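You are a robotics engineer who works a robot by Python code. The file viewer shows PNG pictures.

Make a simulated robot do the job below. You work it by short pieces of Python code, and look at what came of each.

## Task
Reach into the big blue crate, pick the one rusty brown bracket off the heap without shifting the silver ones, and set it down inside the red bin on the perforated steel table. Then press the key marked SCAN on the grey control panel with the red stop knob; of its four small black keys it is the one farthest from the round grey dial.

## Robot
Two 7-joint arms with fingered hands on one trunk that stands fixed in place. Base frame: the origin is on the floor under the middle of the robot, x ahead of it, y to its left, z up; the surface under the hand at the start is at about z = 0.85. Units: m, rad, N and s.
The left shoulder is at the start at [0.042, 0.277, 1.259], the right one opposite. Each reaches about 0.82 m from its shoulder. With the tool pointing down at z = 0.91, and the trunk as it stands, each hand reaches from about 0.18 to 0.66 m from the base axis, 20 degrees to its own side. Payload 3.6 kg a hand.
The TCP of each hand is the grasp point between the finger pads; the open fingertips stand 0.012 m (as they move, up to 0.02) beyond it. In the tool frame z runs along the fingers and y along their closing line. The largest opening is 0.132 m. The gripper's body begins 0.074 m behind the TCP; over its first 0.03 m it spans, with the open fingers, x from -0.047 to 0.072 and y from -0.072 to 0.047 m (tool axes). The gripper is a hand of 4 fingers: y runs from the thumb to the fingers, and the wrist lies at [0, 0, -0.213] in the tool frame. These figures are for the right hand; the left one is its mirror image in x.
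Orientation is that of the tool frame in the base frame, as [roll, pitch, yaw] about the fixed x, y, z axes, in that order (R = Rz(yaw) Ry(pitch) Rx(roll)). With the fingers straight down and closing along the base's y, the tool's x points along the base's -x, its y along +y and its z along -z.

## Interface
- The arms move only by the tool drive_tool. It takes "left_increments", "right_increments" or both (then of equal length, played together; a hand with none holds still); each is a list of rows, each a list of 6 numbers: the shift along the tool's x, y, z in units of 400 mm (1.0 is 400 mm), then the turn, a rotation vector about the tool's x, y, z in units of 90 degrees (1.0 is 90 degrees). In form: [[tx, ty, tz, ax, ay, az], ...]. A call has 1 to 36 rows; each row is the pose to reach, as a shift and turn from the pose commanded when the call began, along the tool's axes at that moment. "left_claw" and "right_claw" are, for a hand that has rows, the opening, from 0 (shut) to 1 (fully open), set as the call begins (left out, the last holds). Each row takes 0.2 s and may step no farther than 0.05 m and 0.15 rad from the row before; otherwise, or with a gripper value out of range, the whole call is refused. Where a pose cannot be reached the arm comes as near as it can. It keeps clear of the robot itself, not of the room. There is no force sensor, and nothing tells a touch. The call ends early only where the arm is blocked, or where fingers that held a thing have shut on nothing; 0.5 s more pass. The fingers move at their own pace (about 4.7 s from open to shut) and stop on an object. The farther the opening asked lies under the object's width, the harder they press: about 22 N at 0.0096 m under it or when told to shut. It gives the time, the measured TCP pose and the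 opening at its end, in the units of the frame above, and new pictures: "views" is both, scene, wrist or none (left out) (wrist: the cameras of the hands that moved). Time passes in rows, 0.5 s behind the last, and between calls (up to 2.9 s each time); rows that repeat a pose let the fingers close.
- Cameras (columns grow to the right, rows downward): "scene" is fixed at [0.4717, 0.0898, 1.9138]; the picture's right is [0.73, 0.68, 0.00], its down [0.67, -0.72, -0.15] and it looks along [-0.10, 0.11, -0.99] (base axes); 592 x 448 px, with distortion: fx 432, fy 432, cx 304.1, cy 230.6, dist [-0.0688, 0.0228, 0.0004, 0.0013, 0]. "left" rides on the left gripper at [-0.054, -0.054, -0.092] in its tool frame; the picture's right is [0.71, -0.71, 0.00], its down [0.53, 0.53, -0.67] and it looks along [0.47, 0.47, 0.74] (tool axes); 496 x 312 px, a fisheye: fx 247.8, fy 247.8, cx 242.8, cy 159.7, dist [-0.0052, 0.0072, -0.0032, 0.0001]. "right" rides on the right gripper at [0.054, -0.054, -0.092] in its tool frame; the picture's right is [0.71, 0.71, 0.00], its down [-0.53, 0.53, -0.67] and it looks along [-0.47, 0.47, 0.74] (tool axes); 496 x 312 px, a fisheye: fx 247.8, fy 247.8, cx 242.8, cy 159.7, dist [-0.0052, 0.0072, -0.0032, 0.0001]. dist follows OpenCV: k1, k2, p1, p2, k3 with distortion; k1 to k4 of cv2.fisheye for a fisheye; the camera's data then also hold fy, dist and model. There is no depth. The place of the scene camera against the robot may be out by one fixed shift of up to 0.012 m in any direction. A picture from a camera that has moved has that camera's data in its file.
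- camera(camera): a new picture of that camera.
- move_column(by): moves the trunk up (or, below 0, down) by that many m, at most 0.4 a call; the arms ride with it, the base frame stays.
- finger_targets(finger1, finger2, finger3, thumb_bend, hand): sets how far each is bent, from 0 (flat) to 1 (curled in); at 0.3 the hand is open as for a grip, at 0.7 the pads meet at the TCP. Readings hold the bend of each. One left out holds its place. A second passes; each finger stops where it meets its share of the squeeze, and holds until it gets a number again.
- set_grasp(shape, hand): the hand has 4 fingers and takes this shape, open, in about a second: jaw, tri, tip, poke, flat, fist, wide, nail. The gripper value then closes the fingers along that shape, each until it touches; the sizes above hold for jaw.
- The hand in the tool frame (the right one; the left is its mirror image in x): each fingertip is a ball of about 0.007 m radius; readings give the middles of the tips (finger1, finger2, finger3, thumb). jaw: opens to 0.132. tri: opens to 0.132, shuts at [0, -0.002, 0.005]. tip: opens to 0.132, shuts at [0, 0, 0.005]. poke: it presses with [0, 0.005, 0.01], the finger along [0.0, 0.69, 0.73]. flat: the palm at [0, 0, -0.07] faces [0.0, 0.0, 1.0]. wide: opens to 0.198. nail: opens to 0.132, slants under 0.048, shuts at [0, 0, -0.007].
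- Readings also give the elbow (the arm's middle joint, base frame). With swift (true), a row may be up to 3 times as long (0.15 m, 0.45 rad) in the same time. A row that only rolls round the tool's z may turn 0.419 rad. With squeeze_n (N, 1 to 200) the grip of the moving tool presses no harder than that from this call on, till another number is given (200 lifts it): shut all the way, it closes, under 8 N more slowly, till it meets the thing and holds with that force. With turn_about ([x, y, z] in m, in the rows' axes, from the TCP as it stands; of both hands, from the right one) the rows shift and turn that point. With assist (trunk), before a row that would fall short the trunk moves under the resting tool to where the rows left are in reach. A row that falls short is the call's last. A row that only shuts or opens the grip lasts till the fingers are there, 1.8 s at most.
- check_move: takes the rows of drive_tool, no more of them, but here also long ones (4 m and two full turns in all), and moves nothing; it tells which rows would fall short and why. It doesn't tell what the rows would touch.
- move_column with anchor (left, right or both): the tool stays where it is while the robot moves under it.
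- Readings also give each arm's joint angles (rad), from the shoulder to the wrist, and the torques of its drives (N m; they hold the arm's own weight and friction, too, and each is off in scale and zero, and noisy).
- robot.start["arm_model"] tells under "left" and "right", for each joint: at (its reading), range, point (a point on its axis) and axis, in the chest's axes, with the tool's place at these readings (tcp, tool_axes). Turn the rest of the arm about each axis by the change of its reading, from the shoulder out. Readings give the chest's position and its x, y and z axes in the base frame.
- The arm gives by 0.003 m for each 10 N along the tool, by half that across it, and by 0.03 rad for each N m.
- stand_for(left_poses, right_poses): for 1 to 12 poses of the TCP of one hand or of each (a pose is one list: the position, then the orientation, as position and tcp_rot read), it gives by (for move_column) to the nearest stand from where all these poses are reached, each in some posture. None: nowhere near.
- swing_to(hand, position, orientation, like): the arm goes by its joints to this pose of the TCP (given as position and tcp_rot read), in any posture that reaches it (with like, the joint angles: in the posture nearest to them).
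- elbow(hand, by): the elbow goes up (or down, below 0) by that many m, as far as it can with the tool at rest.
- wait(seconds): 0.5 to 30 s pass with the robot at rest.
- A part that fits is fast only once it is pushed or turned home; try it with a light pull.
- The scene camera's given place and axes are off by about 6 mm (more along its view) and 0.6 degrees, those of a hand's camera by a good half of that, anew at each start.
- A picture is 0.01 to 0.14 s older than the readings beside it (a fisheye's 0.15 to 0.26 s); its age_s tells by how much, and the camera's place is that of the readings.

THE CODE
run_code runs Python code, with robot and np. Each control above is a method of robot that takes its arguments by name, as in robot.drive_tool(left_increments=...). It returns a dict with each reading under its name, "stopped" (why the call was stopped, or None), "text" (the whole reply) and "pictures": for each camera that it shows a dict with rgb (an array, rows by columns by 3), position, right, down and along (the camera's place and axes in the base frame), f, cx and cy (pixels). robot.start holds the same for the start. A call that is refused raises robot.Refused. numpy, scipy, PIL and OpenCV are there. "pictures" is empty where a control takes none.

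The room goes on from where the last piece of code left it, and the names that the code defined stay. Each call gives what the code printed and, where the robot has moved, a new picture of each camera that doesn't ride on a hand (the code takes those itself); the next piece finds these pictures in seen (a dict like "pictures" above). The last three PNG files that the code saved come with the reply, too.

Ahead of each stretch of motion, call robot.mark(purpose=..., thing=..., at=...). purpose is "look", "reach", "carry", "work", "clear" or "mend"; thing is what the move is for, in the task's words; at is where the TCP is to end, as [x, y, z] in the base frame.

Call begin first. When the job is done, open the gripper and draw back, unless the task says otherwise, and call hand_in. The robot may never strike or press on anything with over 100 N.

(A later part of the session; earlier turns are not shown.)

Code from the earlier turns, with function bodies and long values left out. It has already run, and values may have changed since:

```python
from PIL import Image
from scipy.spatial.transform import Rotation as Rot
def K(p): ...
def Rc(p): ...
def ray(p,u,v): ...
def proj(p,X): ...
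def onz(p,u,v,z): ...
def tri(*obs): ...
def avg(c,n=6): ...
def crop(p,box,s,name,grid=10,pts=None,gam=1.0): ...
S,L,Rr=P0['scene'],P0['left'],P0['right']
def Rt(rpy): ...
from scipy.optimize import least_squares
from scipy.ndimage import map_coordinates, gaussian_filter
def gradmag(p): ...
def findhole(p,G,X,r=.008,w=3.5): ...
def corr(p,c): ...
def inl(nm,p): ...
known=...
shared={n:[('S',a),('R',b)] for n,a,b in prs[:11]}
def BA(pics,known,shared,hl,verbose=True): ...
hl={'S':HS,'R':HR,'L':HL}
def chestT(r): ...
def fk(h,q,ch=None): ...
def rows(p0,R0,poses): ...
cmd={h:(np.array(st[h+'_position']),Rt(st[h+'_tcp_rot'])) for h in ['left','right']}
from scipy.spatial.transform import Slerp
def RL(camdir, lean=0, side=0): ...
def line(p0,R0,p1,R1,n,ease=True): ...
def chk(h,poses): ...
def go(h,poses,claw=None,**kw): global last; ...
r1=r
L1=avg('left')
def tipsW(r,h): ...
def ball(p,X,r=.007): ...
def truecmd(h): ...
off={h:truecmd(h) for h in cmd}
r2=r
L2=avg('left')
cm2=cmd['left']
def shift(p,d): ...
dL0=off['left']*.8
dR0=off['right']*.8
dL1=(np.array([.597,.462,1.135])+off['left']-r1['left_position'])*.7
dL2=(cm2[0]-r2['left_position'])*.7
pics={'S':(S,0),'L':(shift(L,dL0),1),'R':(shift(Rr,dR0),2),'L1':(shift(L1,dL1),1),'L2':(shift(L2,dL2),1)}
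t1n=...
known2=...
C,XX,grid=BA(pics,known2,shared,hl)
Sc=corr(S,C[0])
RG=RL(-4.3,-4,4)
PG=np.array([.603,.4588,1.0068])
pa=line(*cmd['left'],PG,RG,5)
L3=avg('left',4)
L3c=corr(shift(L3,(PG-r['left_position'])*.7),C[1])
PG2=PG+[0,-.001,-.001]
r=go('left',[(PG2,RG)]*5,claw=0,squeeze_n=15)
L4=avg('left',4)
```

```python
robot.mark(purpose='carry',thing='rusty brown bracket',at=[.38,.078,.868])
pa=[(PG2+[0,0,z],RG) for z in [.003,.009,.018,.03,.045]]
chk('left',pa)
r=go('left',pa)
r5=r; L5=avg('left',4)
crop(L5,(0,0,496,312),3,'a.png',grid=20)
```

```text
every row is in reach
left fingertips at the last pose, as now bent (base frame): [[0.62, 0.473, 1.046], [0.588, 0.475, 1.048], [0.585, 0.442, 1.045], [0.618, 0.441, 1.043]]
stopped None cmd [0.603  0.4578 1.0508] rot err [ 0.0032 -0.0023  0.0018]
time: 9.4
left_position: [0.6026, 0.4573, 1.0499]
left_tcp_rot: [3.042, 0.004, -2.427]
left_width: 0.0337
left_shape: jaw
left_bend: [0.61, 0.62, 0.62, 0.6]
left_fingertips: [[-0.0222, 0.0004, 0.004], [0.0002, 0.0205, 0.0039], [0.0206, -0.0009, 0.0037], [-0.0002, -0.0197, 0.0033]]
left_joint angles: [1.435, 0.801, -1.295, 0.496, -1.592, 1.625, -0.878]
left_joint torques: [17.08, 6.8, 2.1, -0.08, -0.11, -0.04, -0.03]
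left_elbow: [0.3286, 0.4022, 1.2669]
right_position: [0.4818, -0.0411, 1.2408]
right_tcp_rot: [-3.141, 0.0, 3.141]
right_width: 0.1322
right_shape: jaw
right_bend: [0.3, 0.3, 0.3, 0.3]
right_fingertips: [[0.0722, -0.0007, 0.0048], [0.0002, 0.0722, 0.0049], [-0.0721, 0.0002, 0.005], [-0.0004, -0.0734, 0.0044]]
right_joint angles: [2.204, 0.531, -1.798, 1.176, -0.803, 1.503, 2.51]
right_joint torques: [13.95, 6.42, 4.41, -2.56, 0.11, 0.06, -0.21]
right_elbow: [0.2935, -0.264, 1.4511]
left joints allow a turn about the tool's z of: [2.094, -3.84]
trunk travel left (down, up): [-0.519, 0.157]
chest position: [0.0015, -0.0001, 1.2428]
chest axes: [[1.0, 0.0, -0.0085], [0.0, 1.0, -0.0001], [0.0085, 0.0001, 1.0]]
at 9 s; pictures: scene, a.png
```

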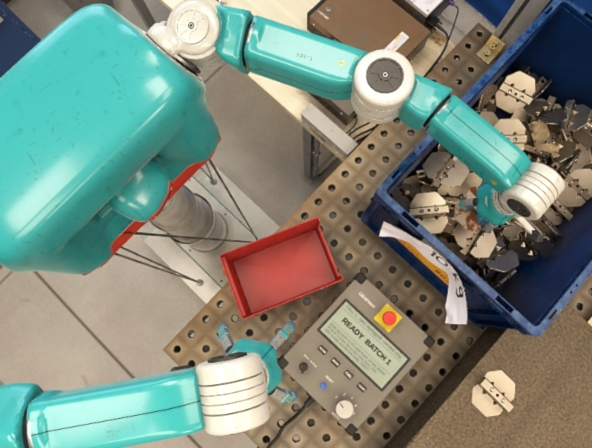

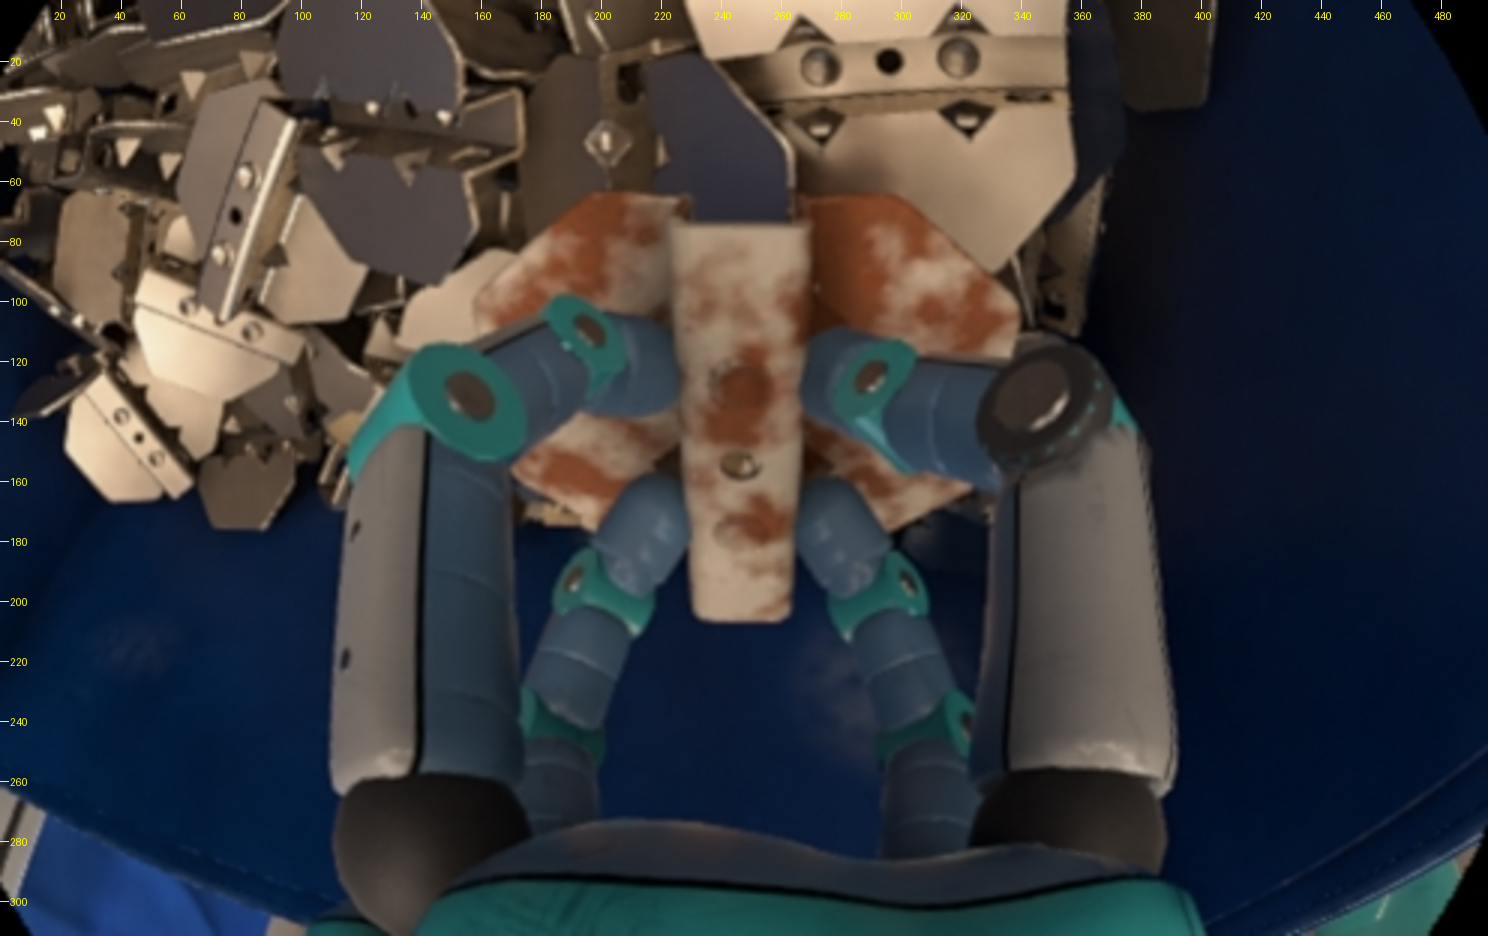

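```python
from scipy.interpolate import BSpline
def curve(ctrl,R0,R1,n,r0=0.,r1=1.,acc=.25):
    c=np.array(ctrl,float);k=min(3,len(c)-1)
    t=np.r_[[0]*k,np.linspace(0,1,len(c)-k+1),[1]*k]; Pp=BSpline(t,c,k)(np.linspace(0,1,500))
    s=np.r_[0,np.cumsum(np.linalg.norm(np.diff(Pp,axis=0),axis=1))]; s/=s[-1]
    u=(np.arange(n)+.5)/n; v=np.minimum(1,np.minimum(u,1-u)/acc); ss=np.cumsum(v)/v.sum()
    sl=Slerp([0,1],Rot.from_matrix([R0,R1]))
    return [(np.array([np.interp(x,s,Pp[:,i]) for i in range(3)]),sl(float(np.clip((x-r0)/(r1-r0),0,1))).as_matrix()) for x in ss]
bf=np.array([onz(Sc,*uv,.85) for uv in [(232.3,261),(314.5,229.5),(335,280),(251.5,312.5)]]); print(bf,bf.mean(0))
RB=RL(64.4,0)
PB=bf.mean(0)-.013*np.array([np.cos(np.radians(64.4)),np.sin(np.radians(64.4)),0])
pa=curve([cmd['left'][0],[.595,.455,1.13],[.565,.43,1.21],[.48,.28,1.21],[.385,.11,1.19],[PB[0],PB[1],1.10],[PB[0],PB[1],1.02]],RG,RB,22,0,.85)
print(np.array([p for p,_ in pa]), np.linalg.norm(np.diff([p for p,_ in pa],axis=0),axis=1).max())
chk('left',pa)
```

```text
[[ 0.2751  0.0198  0.85  ]
 [ 0.3689  0.2169  0.85  ]
 [ 0.4911  0.1601  0.85  ]
 [ 0.3975 -0.037   0.85  ]] [0.3831 0.0899 0.85  ]
[[0.6026 0.4577 1.0544]
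 [0.6014 0.4572 1.0652]
 [0.599  0.4559 1.0831]
 [0.5947 0.453  1.108 ]
 [0.587  0.4463 1.1389]
 [0.5725 0.4304 1.1723]
 [0.5532 0.4037 1.1943]
 [0.5327 0.3712 1.2046]
 [0.5126 0.337  1.208 ]
 [0.4928 0.3023 1.208 ]
 [0.4732 0.2676 1.2061]
 [0.4538 0.2329 1.2029]
 [0.4347 0.1983 1.1974]
 [0.4163 0.1642 1.188 ]
 [0.3997 0.1319 1.1719]
 [0.3874 0.1052 1.1452]
 [0.3809 0.0887 1.1096]
 [0.3786 0.0818 1.0779]
 [0.3778 0.0792 1.0526]
 [0.3776 0.0784 1.0345]
 [0.3775 0.0782 1.0236]
 [0.3775 0.0782 1.02  ]] 0.039895624235251906
every row is in reach
left fingertips at the last pose, as now bent (base frame): [[0.37, 0.099, 1.015], [0.359, 0.072, 1.015], [0.384, 0.059, 1.015], [0.396, 0.085, 1.015]]
at 9 s; pictures: scene
```

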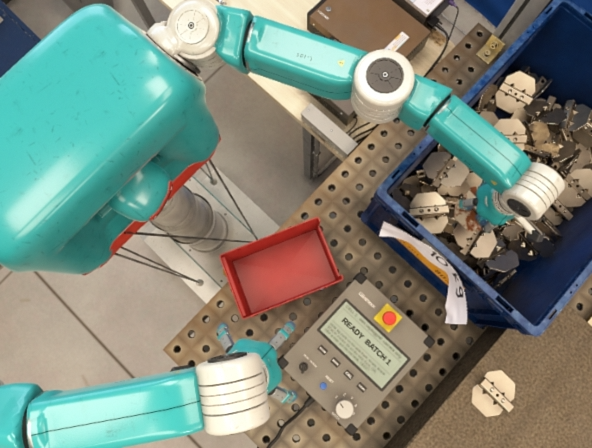

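```python
r=go('left',pa)
r6=r; L6=avg('left',4); cm6=cmd['left']; L6c=corr(shift(L6,(cm6[0]-r['left_position'])*.7),C[1])
rim=np.array([onz(Sc,*uv,.973) for uv in [(219.5,255.5),(317.5,216.5),(343,279),(243,318)]])
crop(L6,(0,0,496,312),3,'a.png',grid=20,pts=proj(L6c,np.vstack([bf,rim,XX['key1'],XX['blue']])))
print(fk('left',r['left_joint angles'],chestT(r))[2])
S6=avg('scene',4)
a=crop(S,(380,90,592,300),4,'t.png',grid=20);b=crop(S6,(380,90,592,300),4,'t.png',grid=20)
im=Image.new('RGB',(a.width*2,a.height));im.paste(a,(0,0));im.paste(b,(a.width,0));im.save('t.png')
```

```text
stopped None cmd [0.3775 0.0782 1.02  ] rot err [0.0007 0.0009 0.0022]
time: 14.1
left_position: [0.3768, 0.0776, 1.0212]
left_tcp_rot: [3.141, 0.001, -1.23]
left_width: 0.0343
left_shape: jaw
left_bend: [0.61, 0.63, 0.62, 0.6]
left_fingertips: [[-0.0222, 0.0004, 0.004], [0.0002, 0.0205, 0.0039], [0.0206, -0.0009, 0.0037], [0.0001, -0.02, 0.0033]]
left_joint angles: [1.585, 0.681, -1.473, 1.932, -1.525, 1.361, 1.895]
left_joint torques: [13.75, 5.35, 5.32, 0.16, -0.07, -0.12, -0.06]
left_elbow: [0.3434, 0.3598, 1.2935]
right_position: [0.4818, -0.0412, 1.2407]
right_tcp_rot: [-3.141, 0.0, 3.141]
right_width: 0.1322
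right_shape: jaw
right_bend: [0.3, 0.3, 0.3, 0.3]
right_fingertips: [[0.0722, -0.0007, 0.0048], [0.0002, 0.0722, 0.0049], [-0.0721, 0.0002, 0.005], [-0.0004, -0.0734, 0.0044]]
right_joint angles: [2.204, 0.531, -1.798, 1.175, -0.803, 1.503, 2.508]
right_joint torques: [14.32, 6.24, 4.41, -2.39, 0.08, 0.01, -0.22]
right_elbow: [0.2935, -0.264, 1.4511]
left joints allow a turn about the tool's z of: [4.887, -1.047]
trunk travel left (down, up): [-0.519, 0.157]
chest position: [0.0014, -0.0002, 1.2429]
chest axes: [[1.0, 0.0, -0.0084], [0.0, 1.0, 0.0], [0.0084, 0.0, 1.0]]
[[0.0202 0.2143 1.2442]
 [0.0405 0.2763 1.2635]
 [0.1275 0.3092 1.2744]
 [0.3412 0.3593 1.2945]
 [0.3717 0.2693 1.2767]
 [0.3747 0.0778 1.2362]
 [0.3747 0.0777 1.1812]]
at 14 s; pictures: scene, a.png, t.png
```

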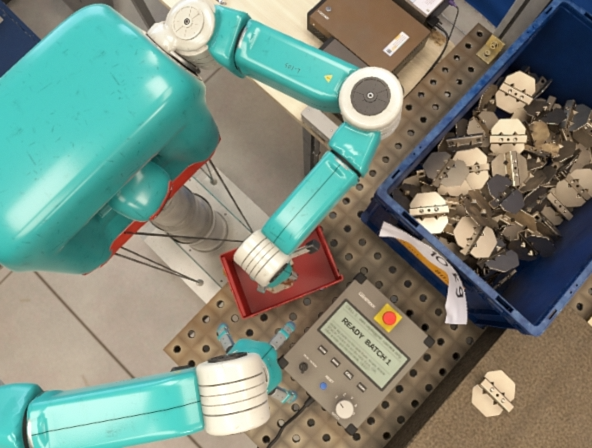

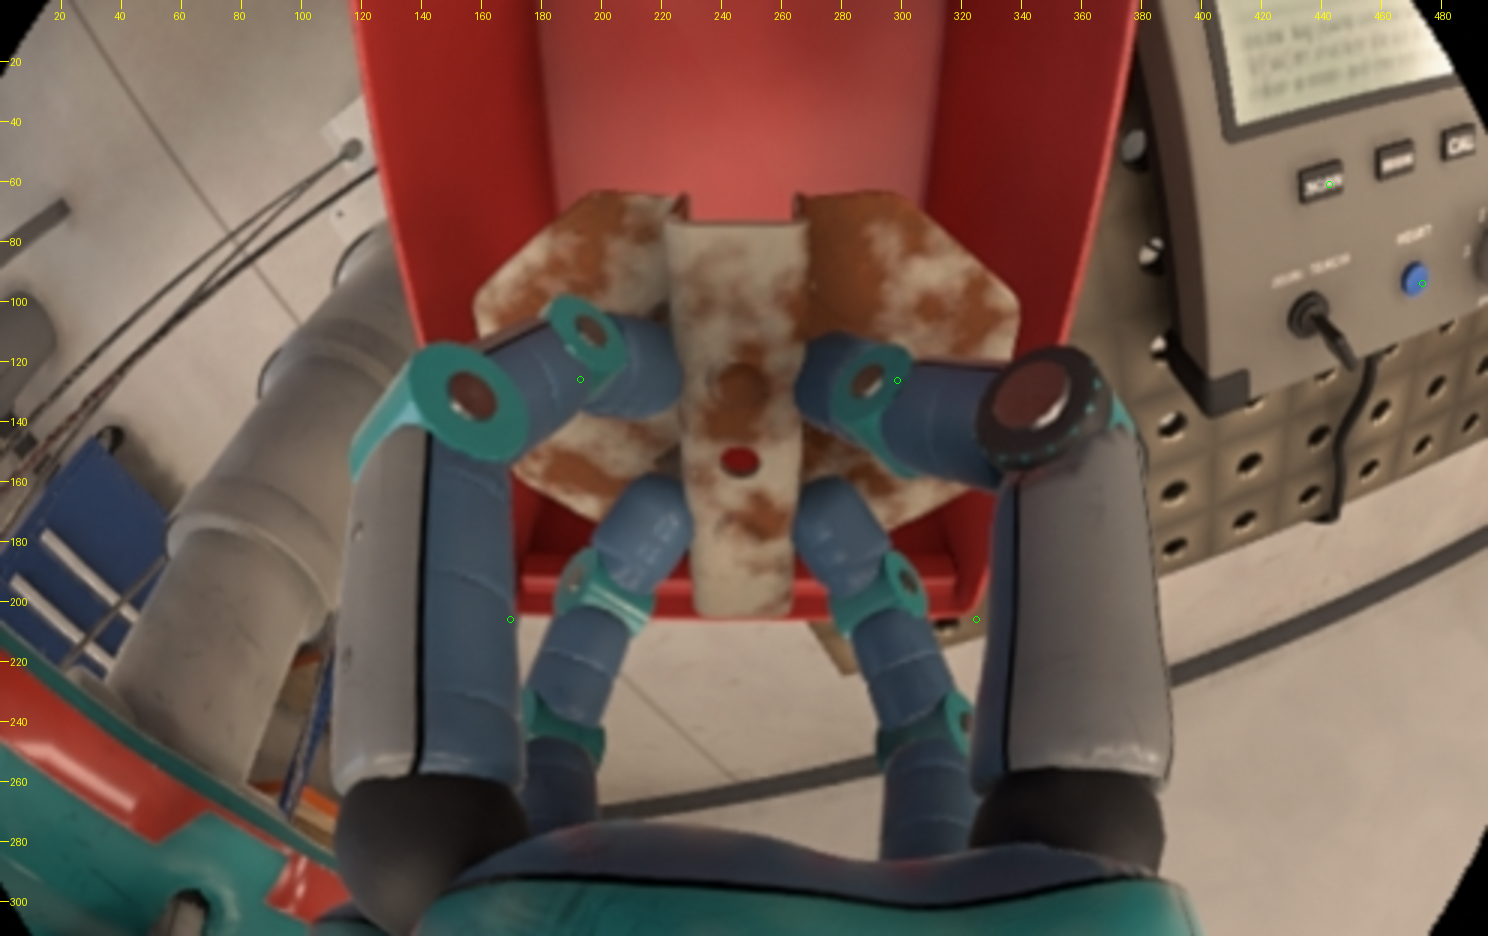

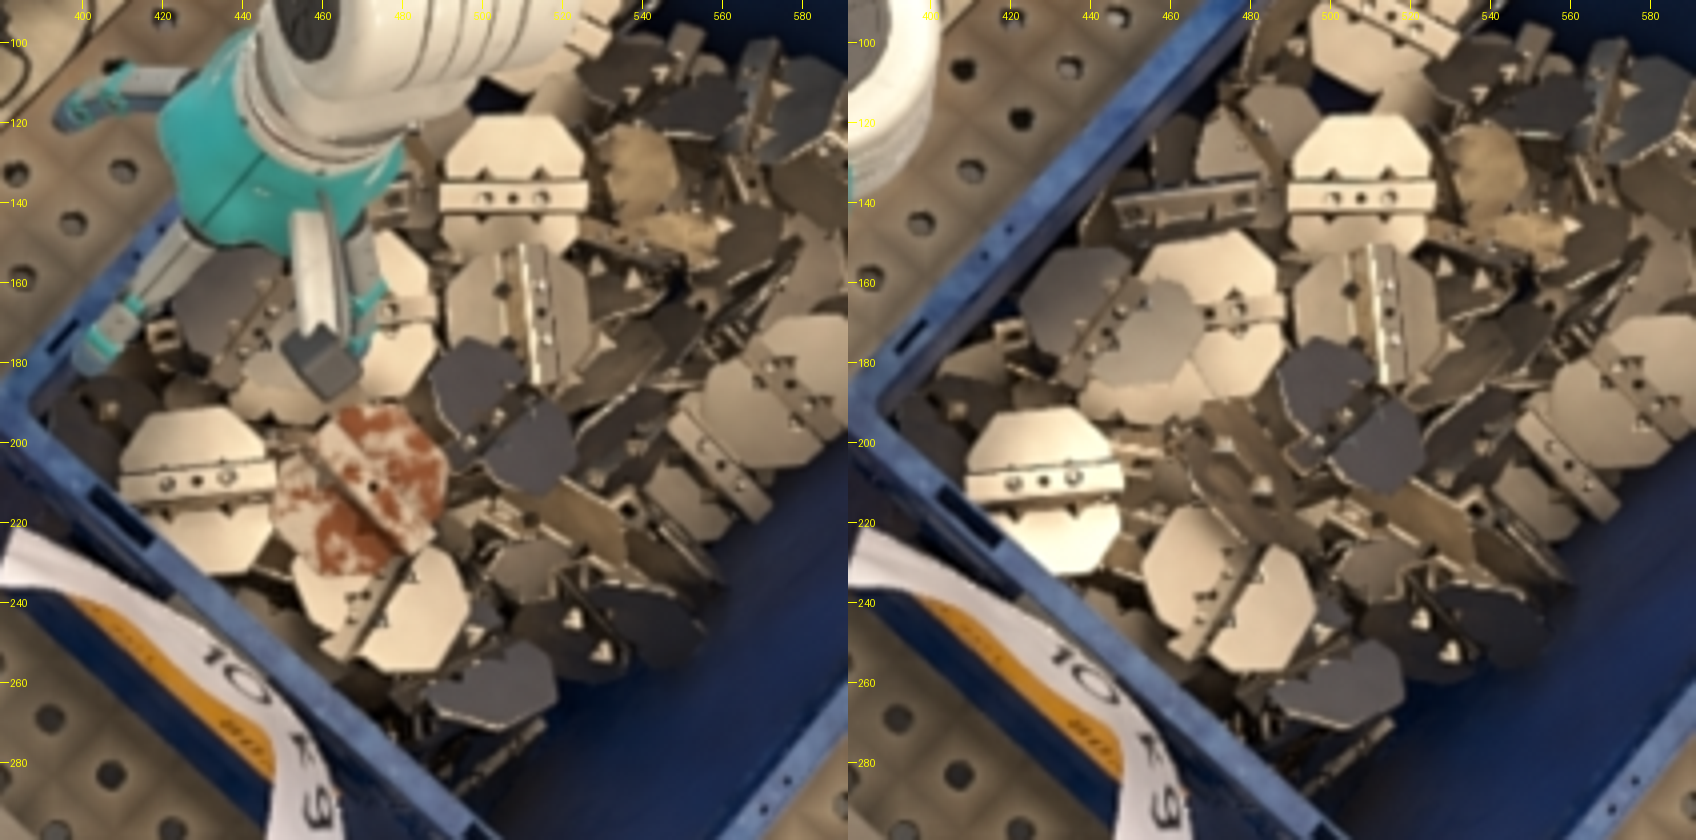

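```python
crop(L6,(370,0,496,200),7,'a.png')
crop(L6,(145,0,350,215),6,'b.png',gam=.8)
G=gradmag(L6);hs=[]
for i in range(-1,7):
    for j in range(-6,2):
        X=grid[:3]+Rot.from_euler('z',grid[3]).apply([i*grid[4],j*grid[4],0]); b=findhole(L6c,G,X,w=4)
        if b and b[1]>370 and b[0]>.3: hs.append((i,j)+b)
print(np.array(hs))
```

```text
[[  1.      -6.       0.6433 391.257  181.4945  -1.25    -2.25  ]
 [  1.      -5.       0.6307 390.9463 163.235   -1.75    -2.    ]
 [  1.      -4.       0.5446 390.4936 140.9824  -1.75    -2.25  ]
 [  1.      -3.       0.429  388.9948 115.3271  -1.75    -1.75  ]
 [  1.      -2.       0.3755 385.3642  85.4433  -2.25    -0.75  ]
 [  1.      -1.       0.3109 379.5788  49.3411  -2.5     -1.    ]
 [  2.      -6.       0.6238 414.4453 172.5855  -1.5     -2.25  ]
 [  2.      -5.       0.6767 416.0596 153.7767  -1.75    -2.    ]
 [  3.      -6.       0.6119 435.8999 164.0759  -1.75    -2.    ]
 [  3.      -5.       0.5917 438.8132 144.6687  -2.      -2.    ]
 [  4.      -6.       0.6071 455.963  155.6186  -1.5     -2.    ]
 [  4.      -5.       0.6208 459.8101 136.06    -1.75    -2.    ]
 [  5.      -6.       0.5777 473.6043 147.8211  -1.75    -1.75  ]
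 [  5.      -5.       0.5961 478.0646 128.2876  -2.      -1.75  ]]
at 14 s; pictures: a.png, b.png
```

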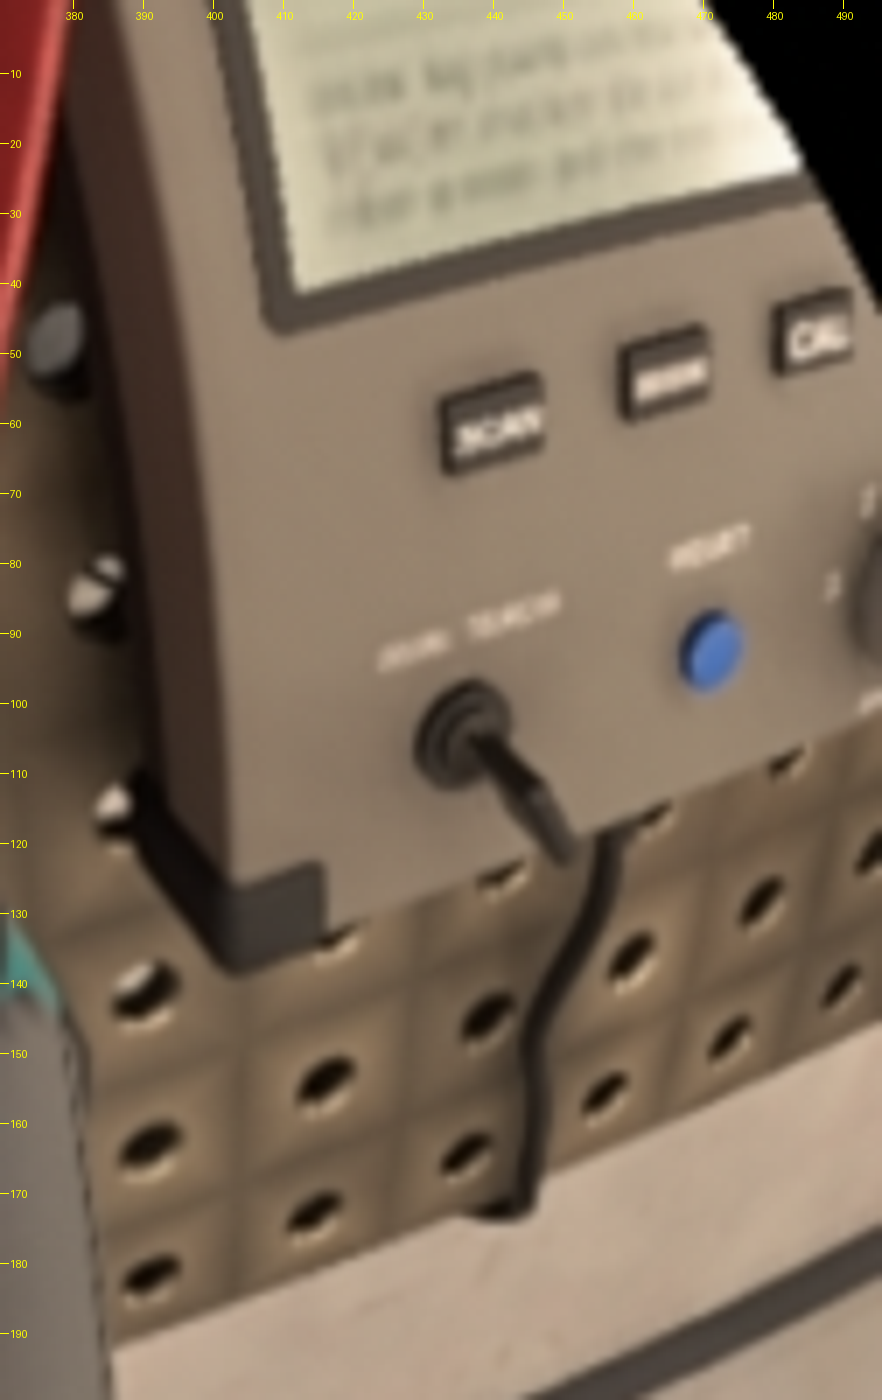

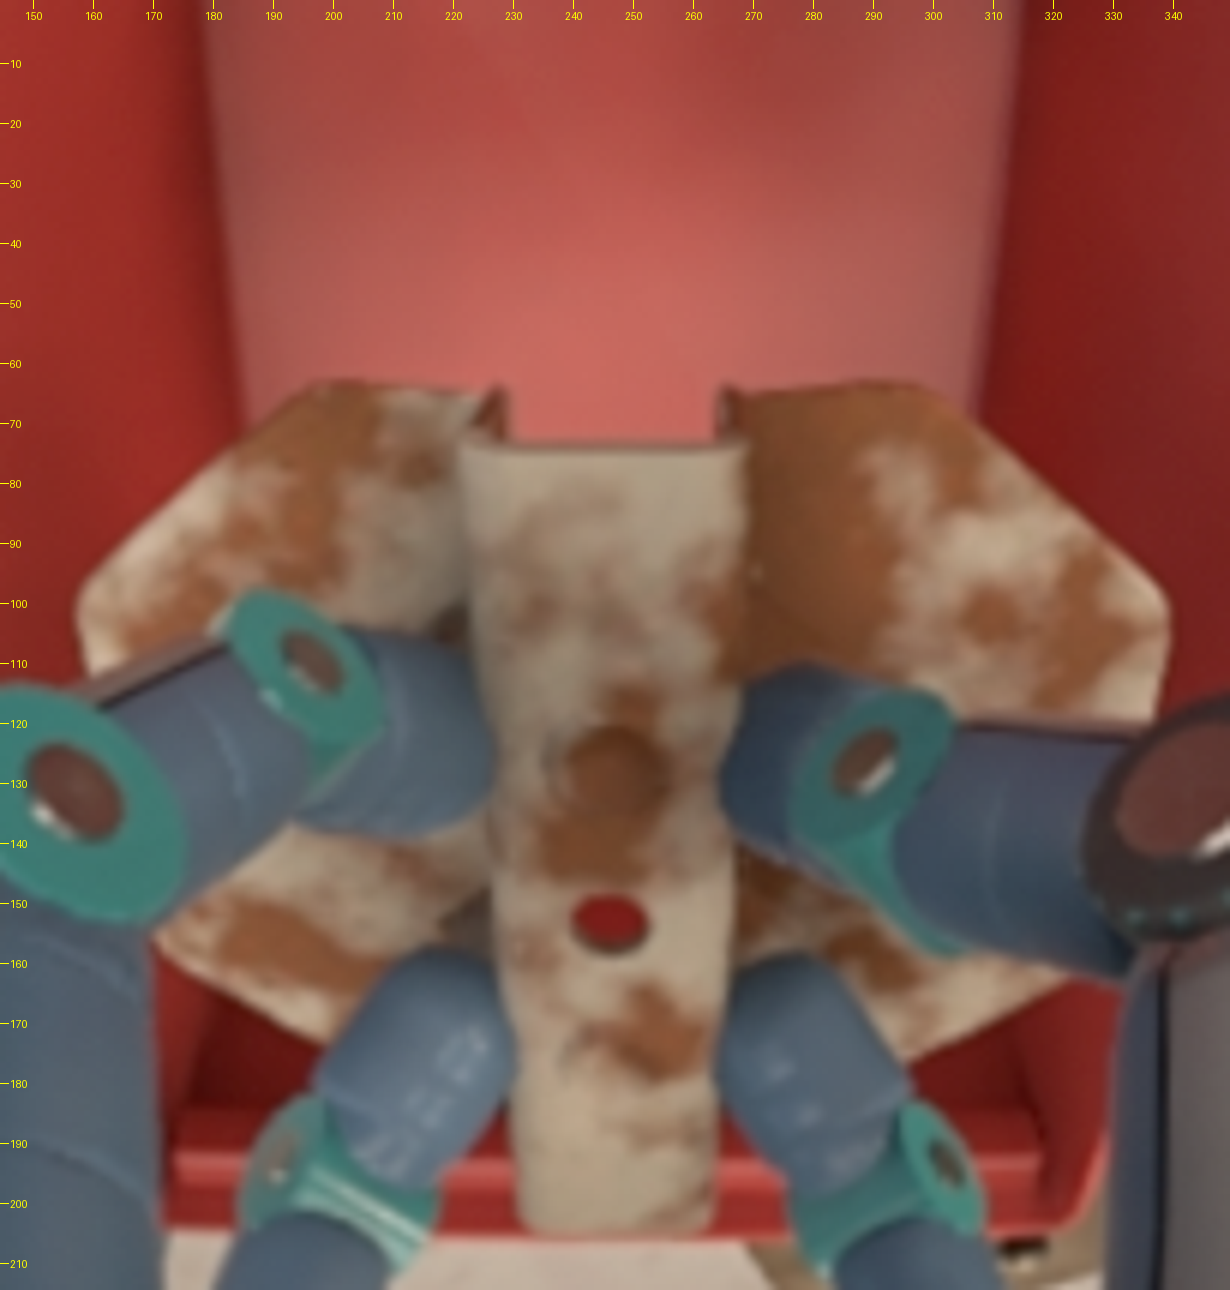

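```python
pics['L6']=(shift(L6,(cm6[0]-r6['left_position'])*.7),1)
hl['L6']=np.array([h for h in hs if h[2]>.5],float)
for n,uv in {'key1':(440.5,60.6),'key2':(465,53.5),'key3':(486.3,47.5),'blue':(471.6,92.6),'d2':(411.7,42)}.items(): shared[n].append(('L6',uv))
C,XX,grid=BA(pics,known2,shared,hl,verbose=False)
print(C,grid);[print(k,XX[k]) for k in ['key1','key2','key3','blue','d2','rh','rf1','rf2','rn1','rn2','om1','oc2','oc1']]
Sc=corr(S,C[0]);L6c=corr(pics['L6'][0],C[1])
Rb=Rot.from_euler('z',64.4,degrees=True).as_matrix()
for z in [.848,.852,.856]:
    bf=np.array([onz(Sc,*uv,z) for uv in [(232.3,261),(314.5,229.5),(335,280),(251.5,312.5)]])
    e=np.array([onz(L6c,*uv,z) for uv in [(178.6,5),(185,60),(314,5),(308,60)]])
    print(z,((bf-cm6[0])@Rb)[:,1],((e-cm6[0])@Rb)[:,1],((bf-cm6[0])@Rb)[:,0])
ob={'rh':(246.2,153.5),'rf1':(221,73),'rf2':(269.5,73),'rn1':(230.7,205.5),'rn2':(263.8,205.5),'oc2':(156.7,99),'om1':(339.8,99.5),'spot':(253,173.5),'ps1':(309.5,102.5)}
M=np.array([XX[k] for k in ob]);Mt=(M-PG2)@RG
def f(x): return (proj(L6c,cm6[0]+(Rot.from_rotvec(x[3:]).apply(Mt)+x[:3])@RB.T)-np.array(list(ob.values()))).ravel()
s=least_squares(f,np.zeros(6));print(s.x,s.fun.round(1))
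for k,p in zip(ob,(Rot.from_rotvec(s.x[3:]).apply(Mt)+s.x[:3])@RB.T@Rb): print(k,p)
```

```text
[[-0.0048  0.0096 -0.0016  0.0072 -0.0102 -0.0091]
 [-0.0034 -0.0031  0.0005  0.0005 -0.0011 -0.009 ]
 [-0.0001  0.0014 -0.0003  0.001   0.0027  0.0014]] [0.4747 0.075  0.8423 0.0019 0.0504]
key1 [0.5752 0.0194 0.8991]
key2 [0.6151 0.0195 0.8992]
key3 [0.6556 0.0194 0.8989]
blue [ 0.6311 -0.0376  0.8995]
d2 [0.5392 0.0483 0.8976]
rh [0.6029 0.4586 1.0098]
rf1 [0.644  0.4649 1.0048]
rf2 [0.6422 0.446  1.0032]
rn1 [0.5631 0.4717 1.0142]
rn2 [0.5614 0.4524 1.0137]
om1 [0.6169 0.4101 0.9833]
oc2 [0.6267 0.5056 0.9934]
oc1 [0.5856 0.5101 0.9954]
0.848 [ 0.0685  0.0691 -0.0661 -0.0668] [ 0.0697  0.068  -0.0674 -0.0677] [-0.0979  0.121   0.1225 -0.0963]
0.852 [ 0.0679  0.0685 -0.0662 -0.0669] [ 0.0687  0.067  -0.0663 -0.0666] [-0.0974  0.1207  0.1222 -0.0958]
0.856 [ 0.0673  0.0679 -0.0663 -0.067 ] [ 0.0676  0.066  -0.0652 -0.0655] [-0.0969  0.1204  0.1219 -0.0952]
[-0.      0.0002  0.0072  0.0344  0.0198 -0.0409] [ 0.1 -0.5  0.8  0.1 -0.8  0.1  0.1 -0.8 -1.1  0.9  0.   0.7 -0.6  0.1 -0.1  0.6  1.6 -1.3]
rh [-0.0006  0.0013 -0.0033]
rf1 [ 0.0398  0.0119 -0.0061]
rf2 [ 0.0403 -0.0072 -0.0056]
rn1 [-0.0418  0.01   -0.0033]
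rn2 [-0.0413 -0.0093 -0.0017]
oc2 [ 0.0191  0.0489 -0.0232]
om1 [ 0.0208 -0.0477 -0.023 ]
spot [-0.014  -0.0024 -0.0021]
ps1 [ 0.0192 -0.032  -0.0222]
at 14 s; pictures: none, as the robot has not moved
```

```python
PP=np.array([.3772,.0785,.874])
pa=line(*cmd['left'],PP,RB,9)
chk('left',pa)
r=go('left',pa)
r7=r; L7=avg('left',4)
crop(L7,(0,0,496,312),3,'a.png',grid=20)
print(fk('left',r['left_joint angles'],chestT(r))[2])
```

```text
every row is in reach
left fingertips at the last pose, as now bent (base frame): [[0.37, 0.099, 0.869], [0.358, 0.072, 0.869], [0.384, 0.059, 0.869], [0.396, 0.085, 0.87]]
stopped None cmd [0.3772 0.0785 0.874 ] rot err [0.0023 0.0025 0.0022]
time: 16.2
left_position: [0.3775, 0.0775, 0.8758]
left_tcp_rot: [3.14, 0.003, -1.23]
left_width: 0.0348
left_shape: jaw
left_bend: [0.61, 0.63, 0.62, 0.6]
left_fingertips: [[-0.0222, 0.0004, 0.004], [0.0, 0.0209, 0.0038], [0.0206, -0.0009, 0.0037], [-0.0001, -0.0191, 0.0037]]
left_joint angles: [1.363, 0.538, -1.658, 1.77, -1.798, 1.182, 1.892]
left_joint torques: [12.57, 3.28, 3.94, 1.21, 0.07, -0.14, -0.05]
left_elbow: [0.3422, 0.342, 1.206]
right_position: [0.4815, -0.0413, 1.2408]
right_tcp_rot: [-3.141, 0.0, 3.141]
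right_width: 0.1322
right_shape: jaw
right_bend: [0.3, 0.3, 0.3, 0.3]
right_fingertips: [[0.0722, -0.0007, 0.0048], [0.0002, 0.0722, 0.0049], [-0.0721, 0.0002, 0.005], [-0.0004, -0.0734, 0.0044]]
right_joint angles: [2.204, 0.531, -1.798, 1.176, -0.803, 1.503, 2.51]
right_joint torques: [13.72, 6.19, 4.19, -1.86, 0.06, -0.03, -0.21]
right_elbow: [0.2935, -0.264, 1.4511]
left joints allow a turn about the tool's z of: [4.887, -1.571]
trunk travel left (down, up): [-0.519, 0.157]
chest position: [0.0021, 0.0009, 1.2417]
chest axes: [[1.0, 0.0, -0.0081], [0.0, 1.0, 0.0001], [0.0081, -0.0001, 1.0]]
[[0.0209 0.2154 1.2431]
 [0.0408 0.2787 1.2581]
 [0.1297 0.3053 1.2461]
 [0.3434 0.3416 1.2059]
 [0.3732 0.2595 1.1647]
 [0.3765 0.0786 1.0899]
 [0.3765 0.0788 1.0349]]
at 16 s; pictures: scene, a.png
```

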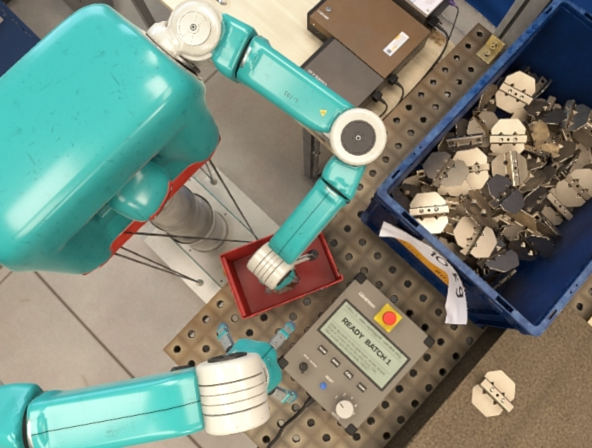

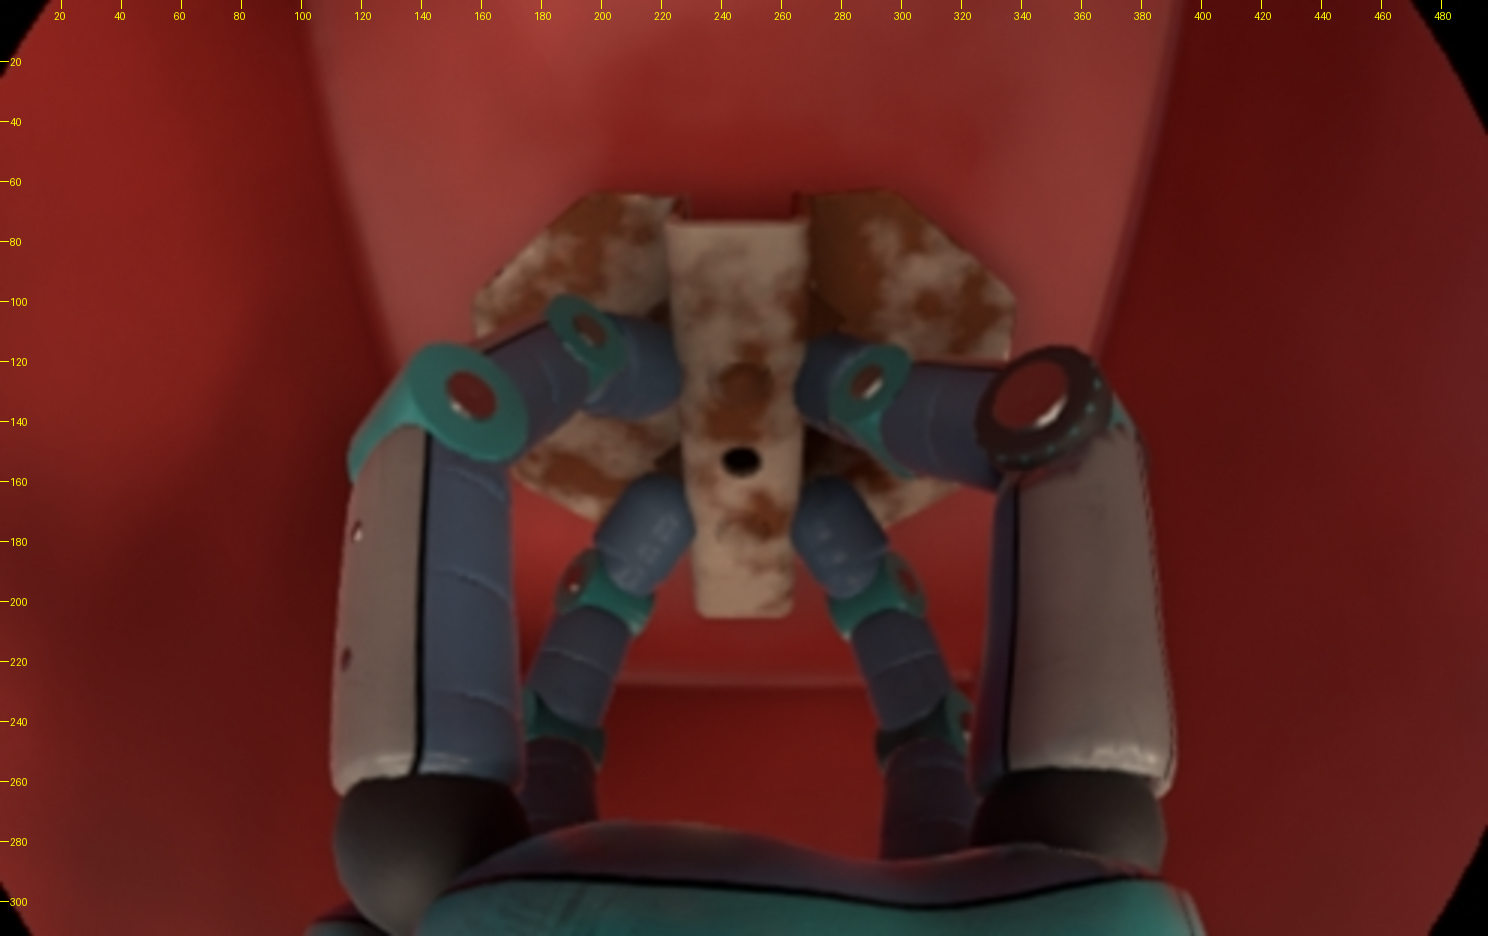

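```python
L7c=corr(shift(L7,(PP-r7['left_position'])*.7),C[1])
def edge(p,v,u0,u1,sg):
    g=p['rgb'][v-2:v+3,:,1:].astype(float).mean((0,2)); d=np.gradient(gaussian_filter(g,1.2))*sg; k=u0+np.argmax(d[u0:u1])
    return k+.5*(d[k-1]-d[k+1])/(d[k-1]-2*d[k]+d[k+1])
for z in [.842,.846,.85,.854]:
    out=[]
    for p,vs,a,b in [(L6c,[10,30,55],(170,195),(300,322)),(L7c,[20,60,100],(95,140),(355,400))]:
        out.append([np.linalg.norm(onz(p,edge(p,v,*a,1),v,z)-onz(p,edge(p,v,*b,-1),v,z)) for v in vs])
    print(z,np.array(out).ravel(), ((onz(L7c,247,228.5,z)-cm6[0])@Rb)[0])
```

```text
0.842 [0.1401 0.1397 0.1388 0.1486 0.1477 0.1439] -0.11565638983914067
0.846 [0.138  0.1376 0.1367 0.1437 0.1429 0.1392] -0.10931294809422344
0.85 [0.1359 0.1355 0.1347 0.1389 0.1381 0.1345] -0.10296950634930625
0.854 [0.1338 0.1334 0.1326 0.134  0.1332 0.1298] -0.09662606460438901
at 16 s; pictures: none, as the robot has not moved
```

```python
PE=np.array([.345,.15,1.10])
pa=[(PP,RB)]+curve([PP,PP+[0,0,.08],PP+[0,0,.15],[.368,.10,1.085],PE],RB,RB,9)
print(np.array([p for p,_ in pa]))
chk('left',pa)
robot.mark(purpose='clear',thing='rusty brown bracket',at=list(PE))
r=go('left',pa[:1],claw=.5)
if r['left_width']>.05:
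    r=go('left',pa[1:])
L8=avg('left',2); crop(L8,(0,0,496,312),2,'a.png',grid=0)
```

```text
[[0.3772 0.0785 0.874 ]
 [0.3772 0.0785 0.8826]
 [0.3772 0.0785 0.9084]
 [0.3771 0.0788 0.9471]
 [0.3765 0.08   0.9858]
 [0.3747 0.0843 1.0243]
 [0.3696 0.0959 1.0606]
 [0.3583 0.1211 1.0872]
 [0.3484 0.1425 1.0975]
 [0.345  0.15   1.1   ]]
every row is in reach
left fingertips at the last pose, as now bent (base frame): [[0.338, 0.171, 1.095], [0.326, 0.144, 1.096], [0.352, 0.13, 1.095], [0.363, 0.156, 1.096]]
stopped None cmd [0.3772 0.0785 0.874 ] rot err [0.0021 0.0001 0.0012]
time: 17.4
left_position: [0.3771, 0.0776, 0.8735]
left_tcp_rot: [-3.141, 0.002, -1.231]
left_width: 0.0673
left_shape: jaw
left_bend: [0.5, 0.5, 0.5, 0.5]
left_fingertips: [[-0.0397, 0.0005, 0.0044], [-0.0002, 0.0408, 0.0046], [0.0403, 0.0002, 0.0054], [0.0006, -0.0398, 0.0049]]
left_joint angles: [1.36, 0.538, -1.66, 1.772, -1.803, 1.178, 1.895]
left_joint torques: [13.44, 4.86, 4.62, 1.39, -0.06, -0.07, -0.02]
left_elbow: [0.3468, 0.3405, 1.2052]
right_position: [0.4817, -0.0412, 1.2408]
right_tcp_rot: [-3.141, 0.0, 3.141]
right_width: 0.1322
right_shape: jaw
right_bend: [0.3, 0.3, 0.3, 0.3]
right_fingertips: [[0.0722, -0.0007, 0.0048], [0.0002, 0.0722, 0.0049], [-0.0721, 0.0002, 0.005], [-0.0004, -0.0734, 0.0044]]
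right_joint angles: [2.204, 0.531, -1.798, 1.176, -0.803, 1.503, 2.51]
right_joint torques: [14.75, 5.82, 4.84, -1.89, 0.11, 0.0, -0.16]
right_elbow: [0.2935, -0.264, 1.4511]
left joints allow a turn about the tool's z of: [4.887, -1.571]
trunk travel left (down, up): [-0.519, 0.157]
chest position: [0.0023, 0.001, 1.2416]
chest axes: [[1.0, 0.0, -0.0083], [0.0, 1.0, 0.0], [0.0083, 0.0, 1.0]]
stopped None cmd [0.345 0.15  1.1  ] rot err [0.0021 0.0001 0.0012]
time: 19.8
left_position: [0.3444, 0.1489, 1.0993]
left_tcp_rot: [-3.141, 0.002, -1.231]
left_width: 0.0665
left_shape: jaw
left_bend: [0.5, 0.5, 0.5, 0.5]
left_fingertips: [[-0.0397, 0.0005, 0.0044], [-0.0002, 0.0408, 0.0046], [0.0403, 0.0002, 0.0054], [0.0006, -0.0398, 0.0049]]
left_joint angles: [1.665, 0.984, -1.361, 2.175, -1.349, 1.449, 1.859]
left_joint torques: [11.78, 3.51, 4.39, -0.88, -0.02, 0.04, -0.05]
left_elbow: [0.3, 0.4306, 1.3432]
right_position: [0.4816, -0.0413, 1.2407]
right_tcp_rot: [-3.141, 0.0, 3.141]
right_width: 0.1322
right_shape: jaw
right_bend: [0.3, 0.3, 0.3, 0.3]
right_fingertips: [[0.0722, -0.0007, 0.0048], [0.0002, 0.0722, 0.0049], [-0.0721, 0.0002, 0.005], [-0.0004, -0.0734, 0.0044]]
right_joint angles: [2.204, 0.531, -1.798, 1.175, -0.803, 1.504, 2.508]
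right_joint torques: [14.08, 6.21, 4.44, -1.87, 0.06, -0.02, -0.18]
right_elbow: [0.2935, -0.264, 1.4511]
left joints allow a turn about the tool's z of: [4.887, -1.222]
trunk travel left (down, up): [-0.519, 0.157]
chest position: [0.0032, -0.0007, 1.2424]
chest axes: [[1.0, 0.0, -0.0083], [0.0, 1.0, 0.0], [0.0083, 0.0, 1.0]]
at 20 s; pictures: scene, a.png
```

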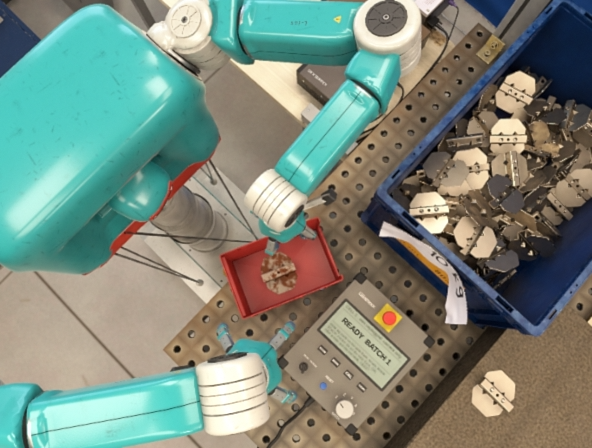

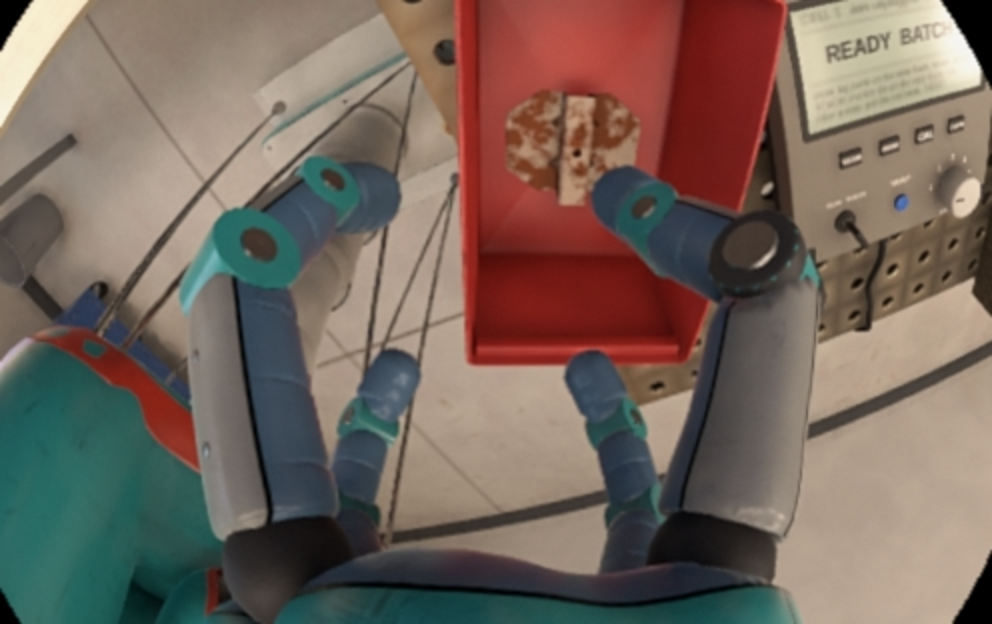

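```python
r8=r; L8=avg('left',6); cm8=cmd['left']
robot.mark(purpose='reach',thing='key marked SCAN',at=[.575,.02,.925])
r=robot.set_grasp(shape='poke',hand='right'); last=r; r9=r
print('\n'.join(l for l in r['text'].split('\n') if l.startswith('right')))
R9=avg('right',4); crop(R9,(0,0,496,312),3,'a.png',grid=20,pts=proj(corr(R9,C[2]),tipsW(r,'right')))
crop(L8,(376,0,496,170),7,'b.png')
```

```text
right_position: [0.4816, -0.0412, 1.2408]
right_tcp_rot: [-3.141, 0.0, 3.141]
right_width: 0.0002
right_shape: poke
right_bend: [0.77, 0.77, 0.77, 0.91]
right_fingertips: [[0.0178, -0.0003, -0.0248], [0.0003, 0.0175, -0.0262], [-0.0174, -0.0002, -0.0244], [-0.0009, 0.0009, 0.0047]]
right_joint angles: [2.204, 0.531, -1.798, 1.175, -0.803, 1.504, 2.508]
right_joint torques: [14.39, 6.55, 4.36, -2.4, 0.06, -0.05, -0.2]
right_elbow: [0.2935, -0.264, 1.4511]
at 21 s; pictures: scene, a.png, b.png
```

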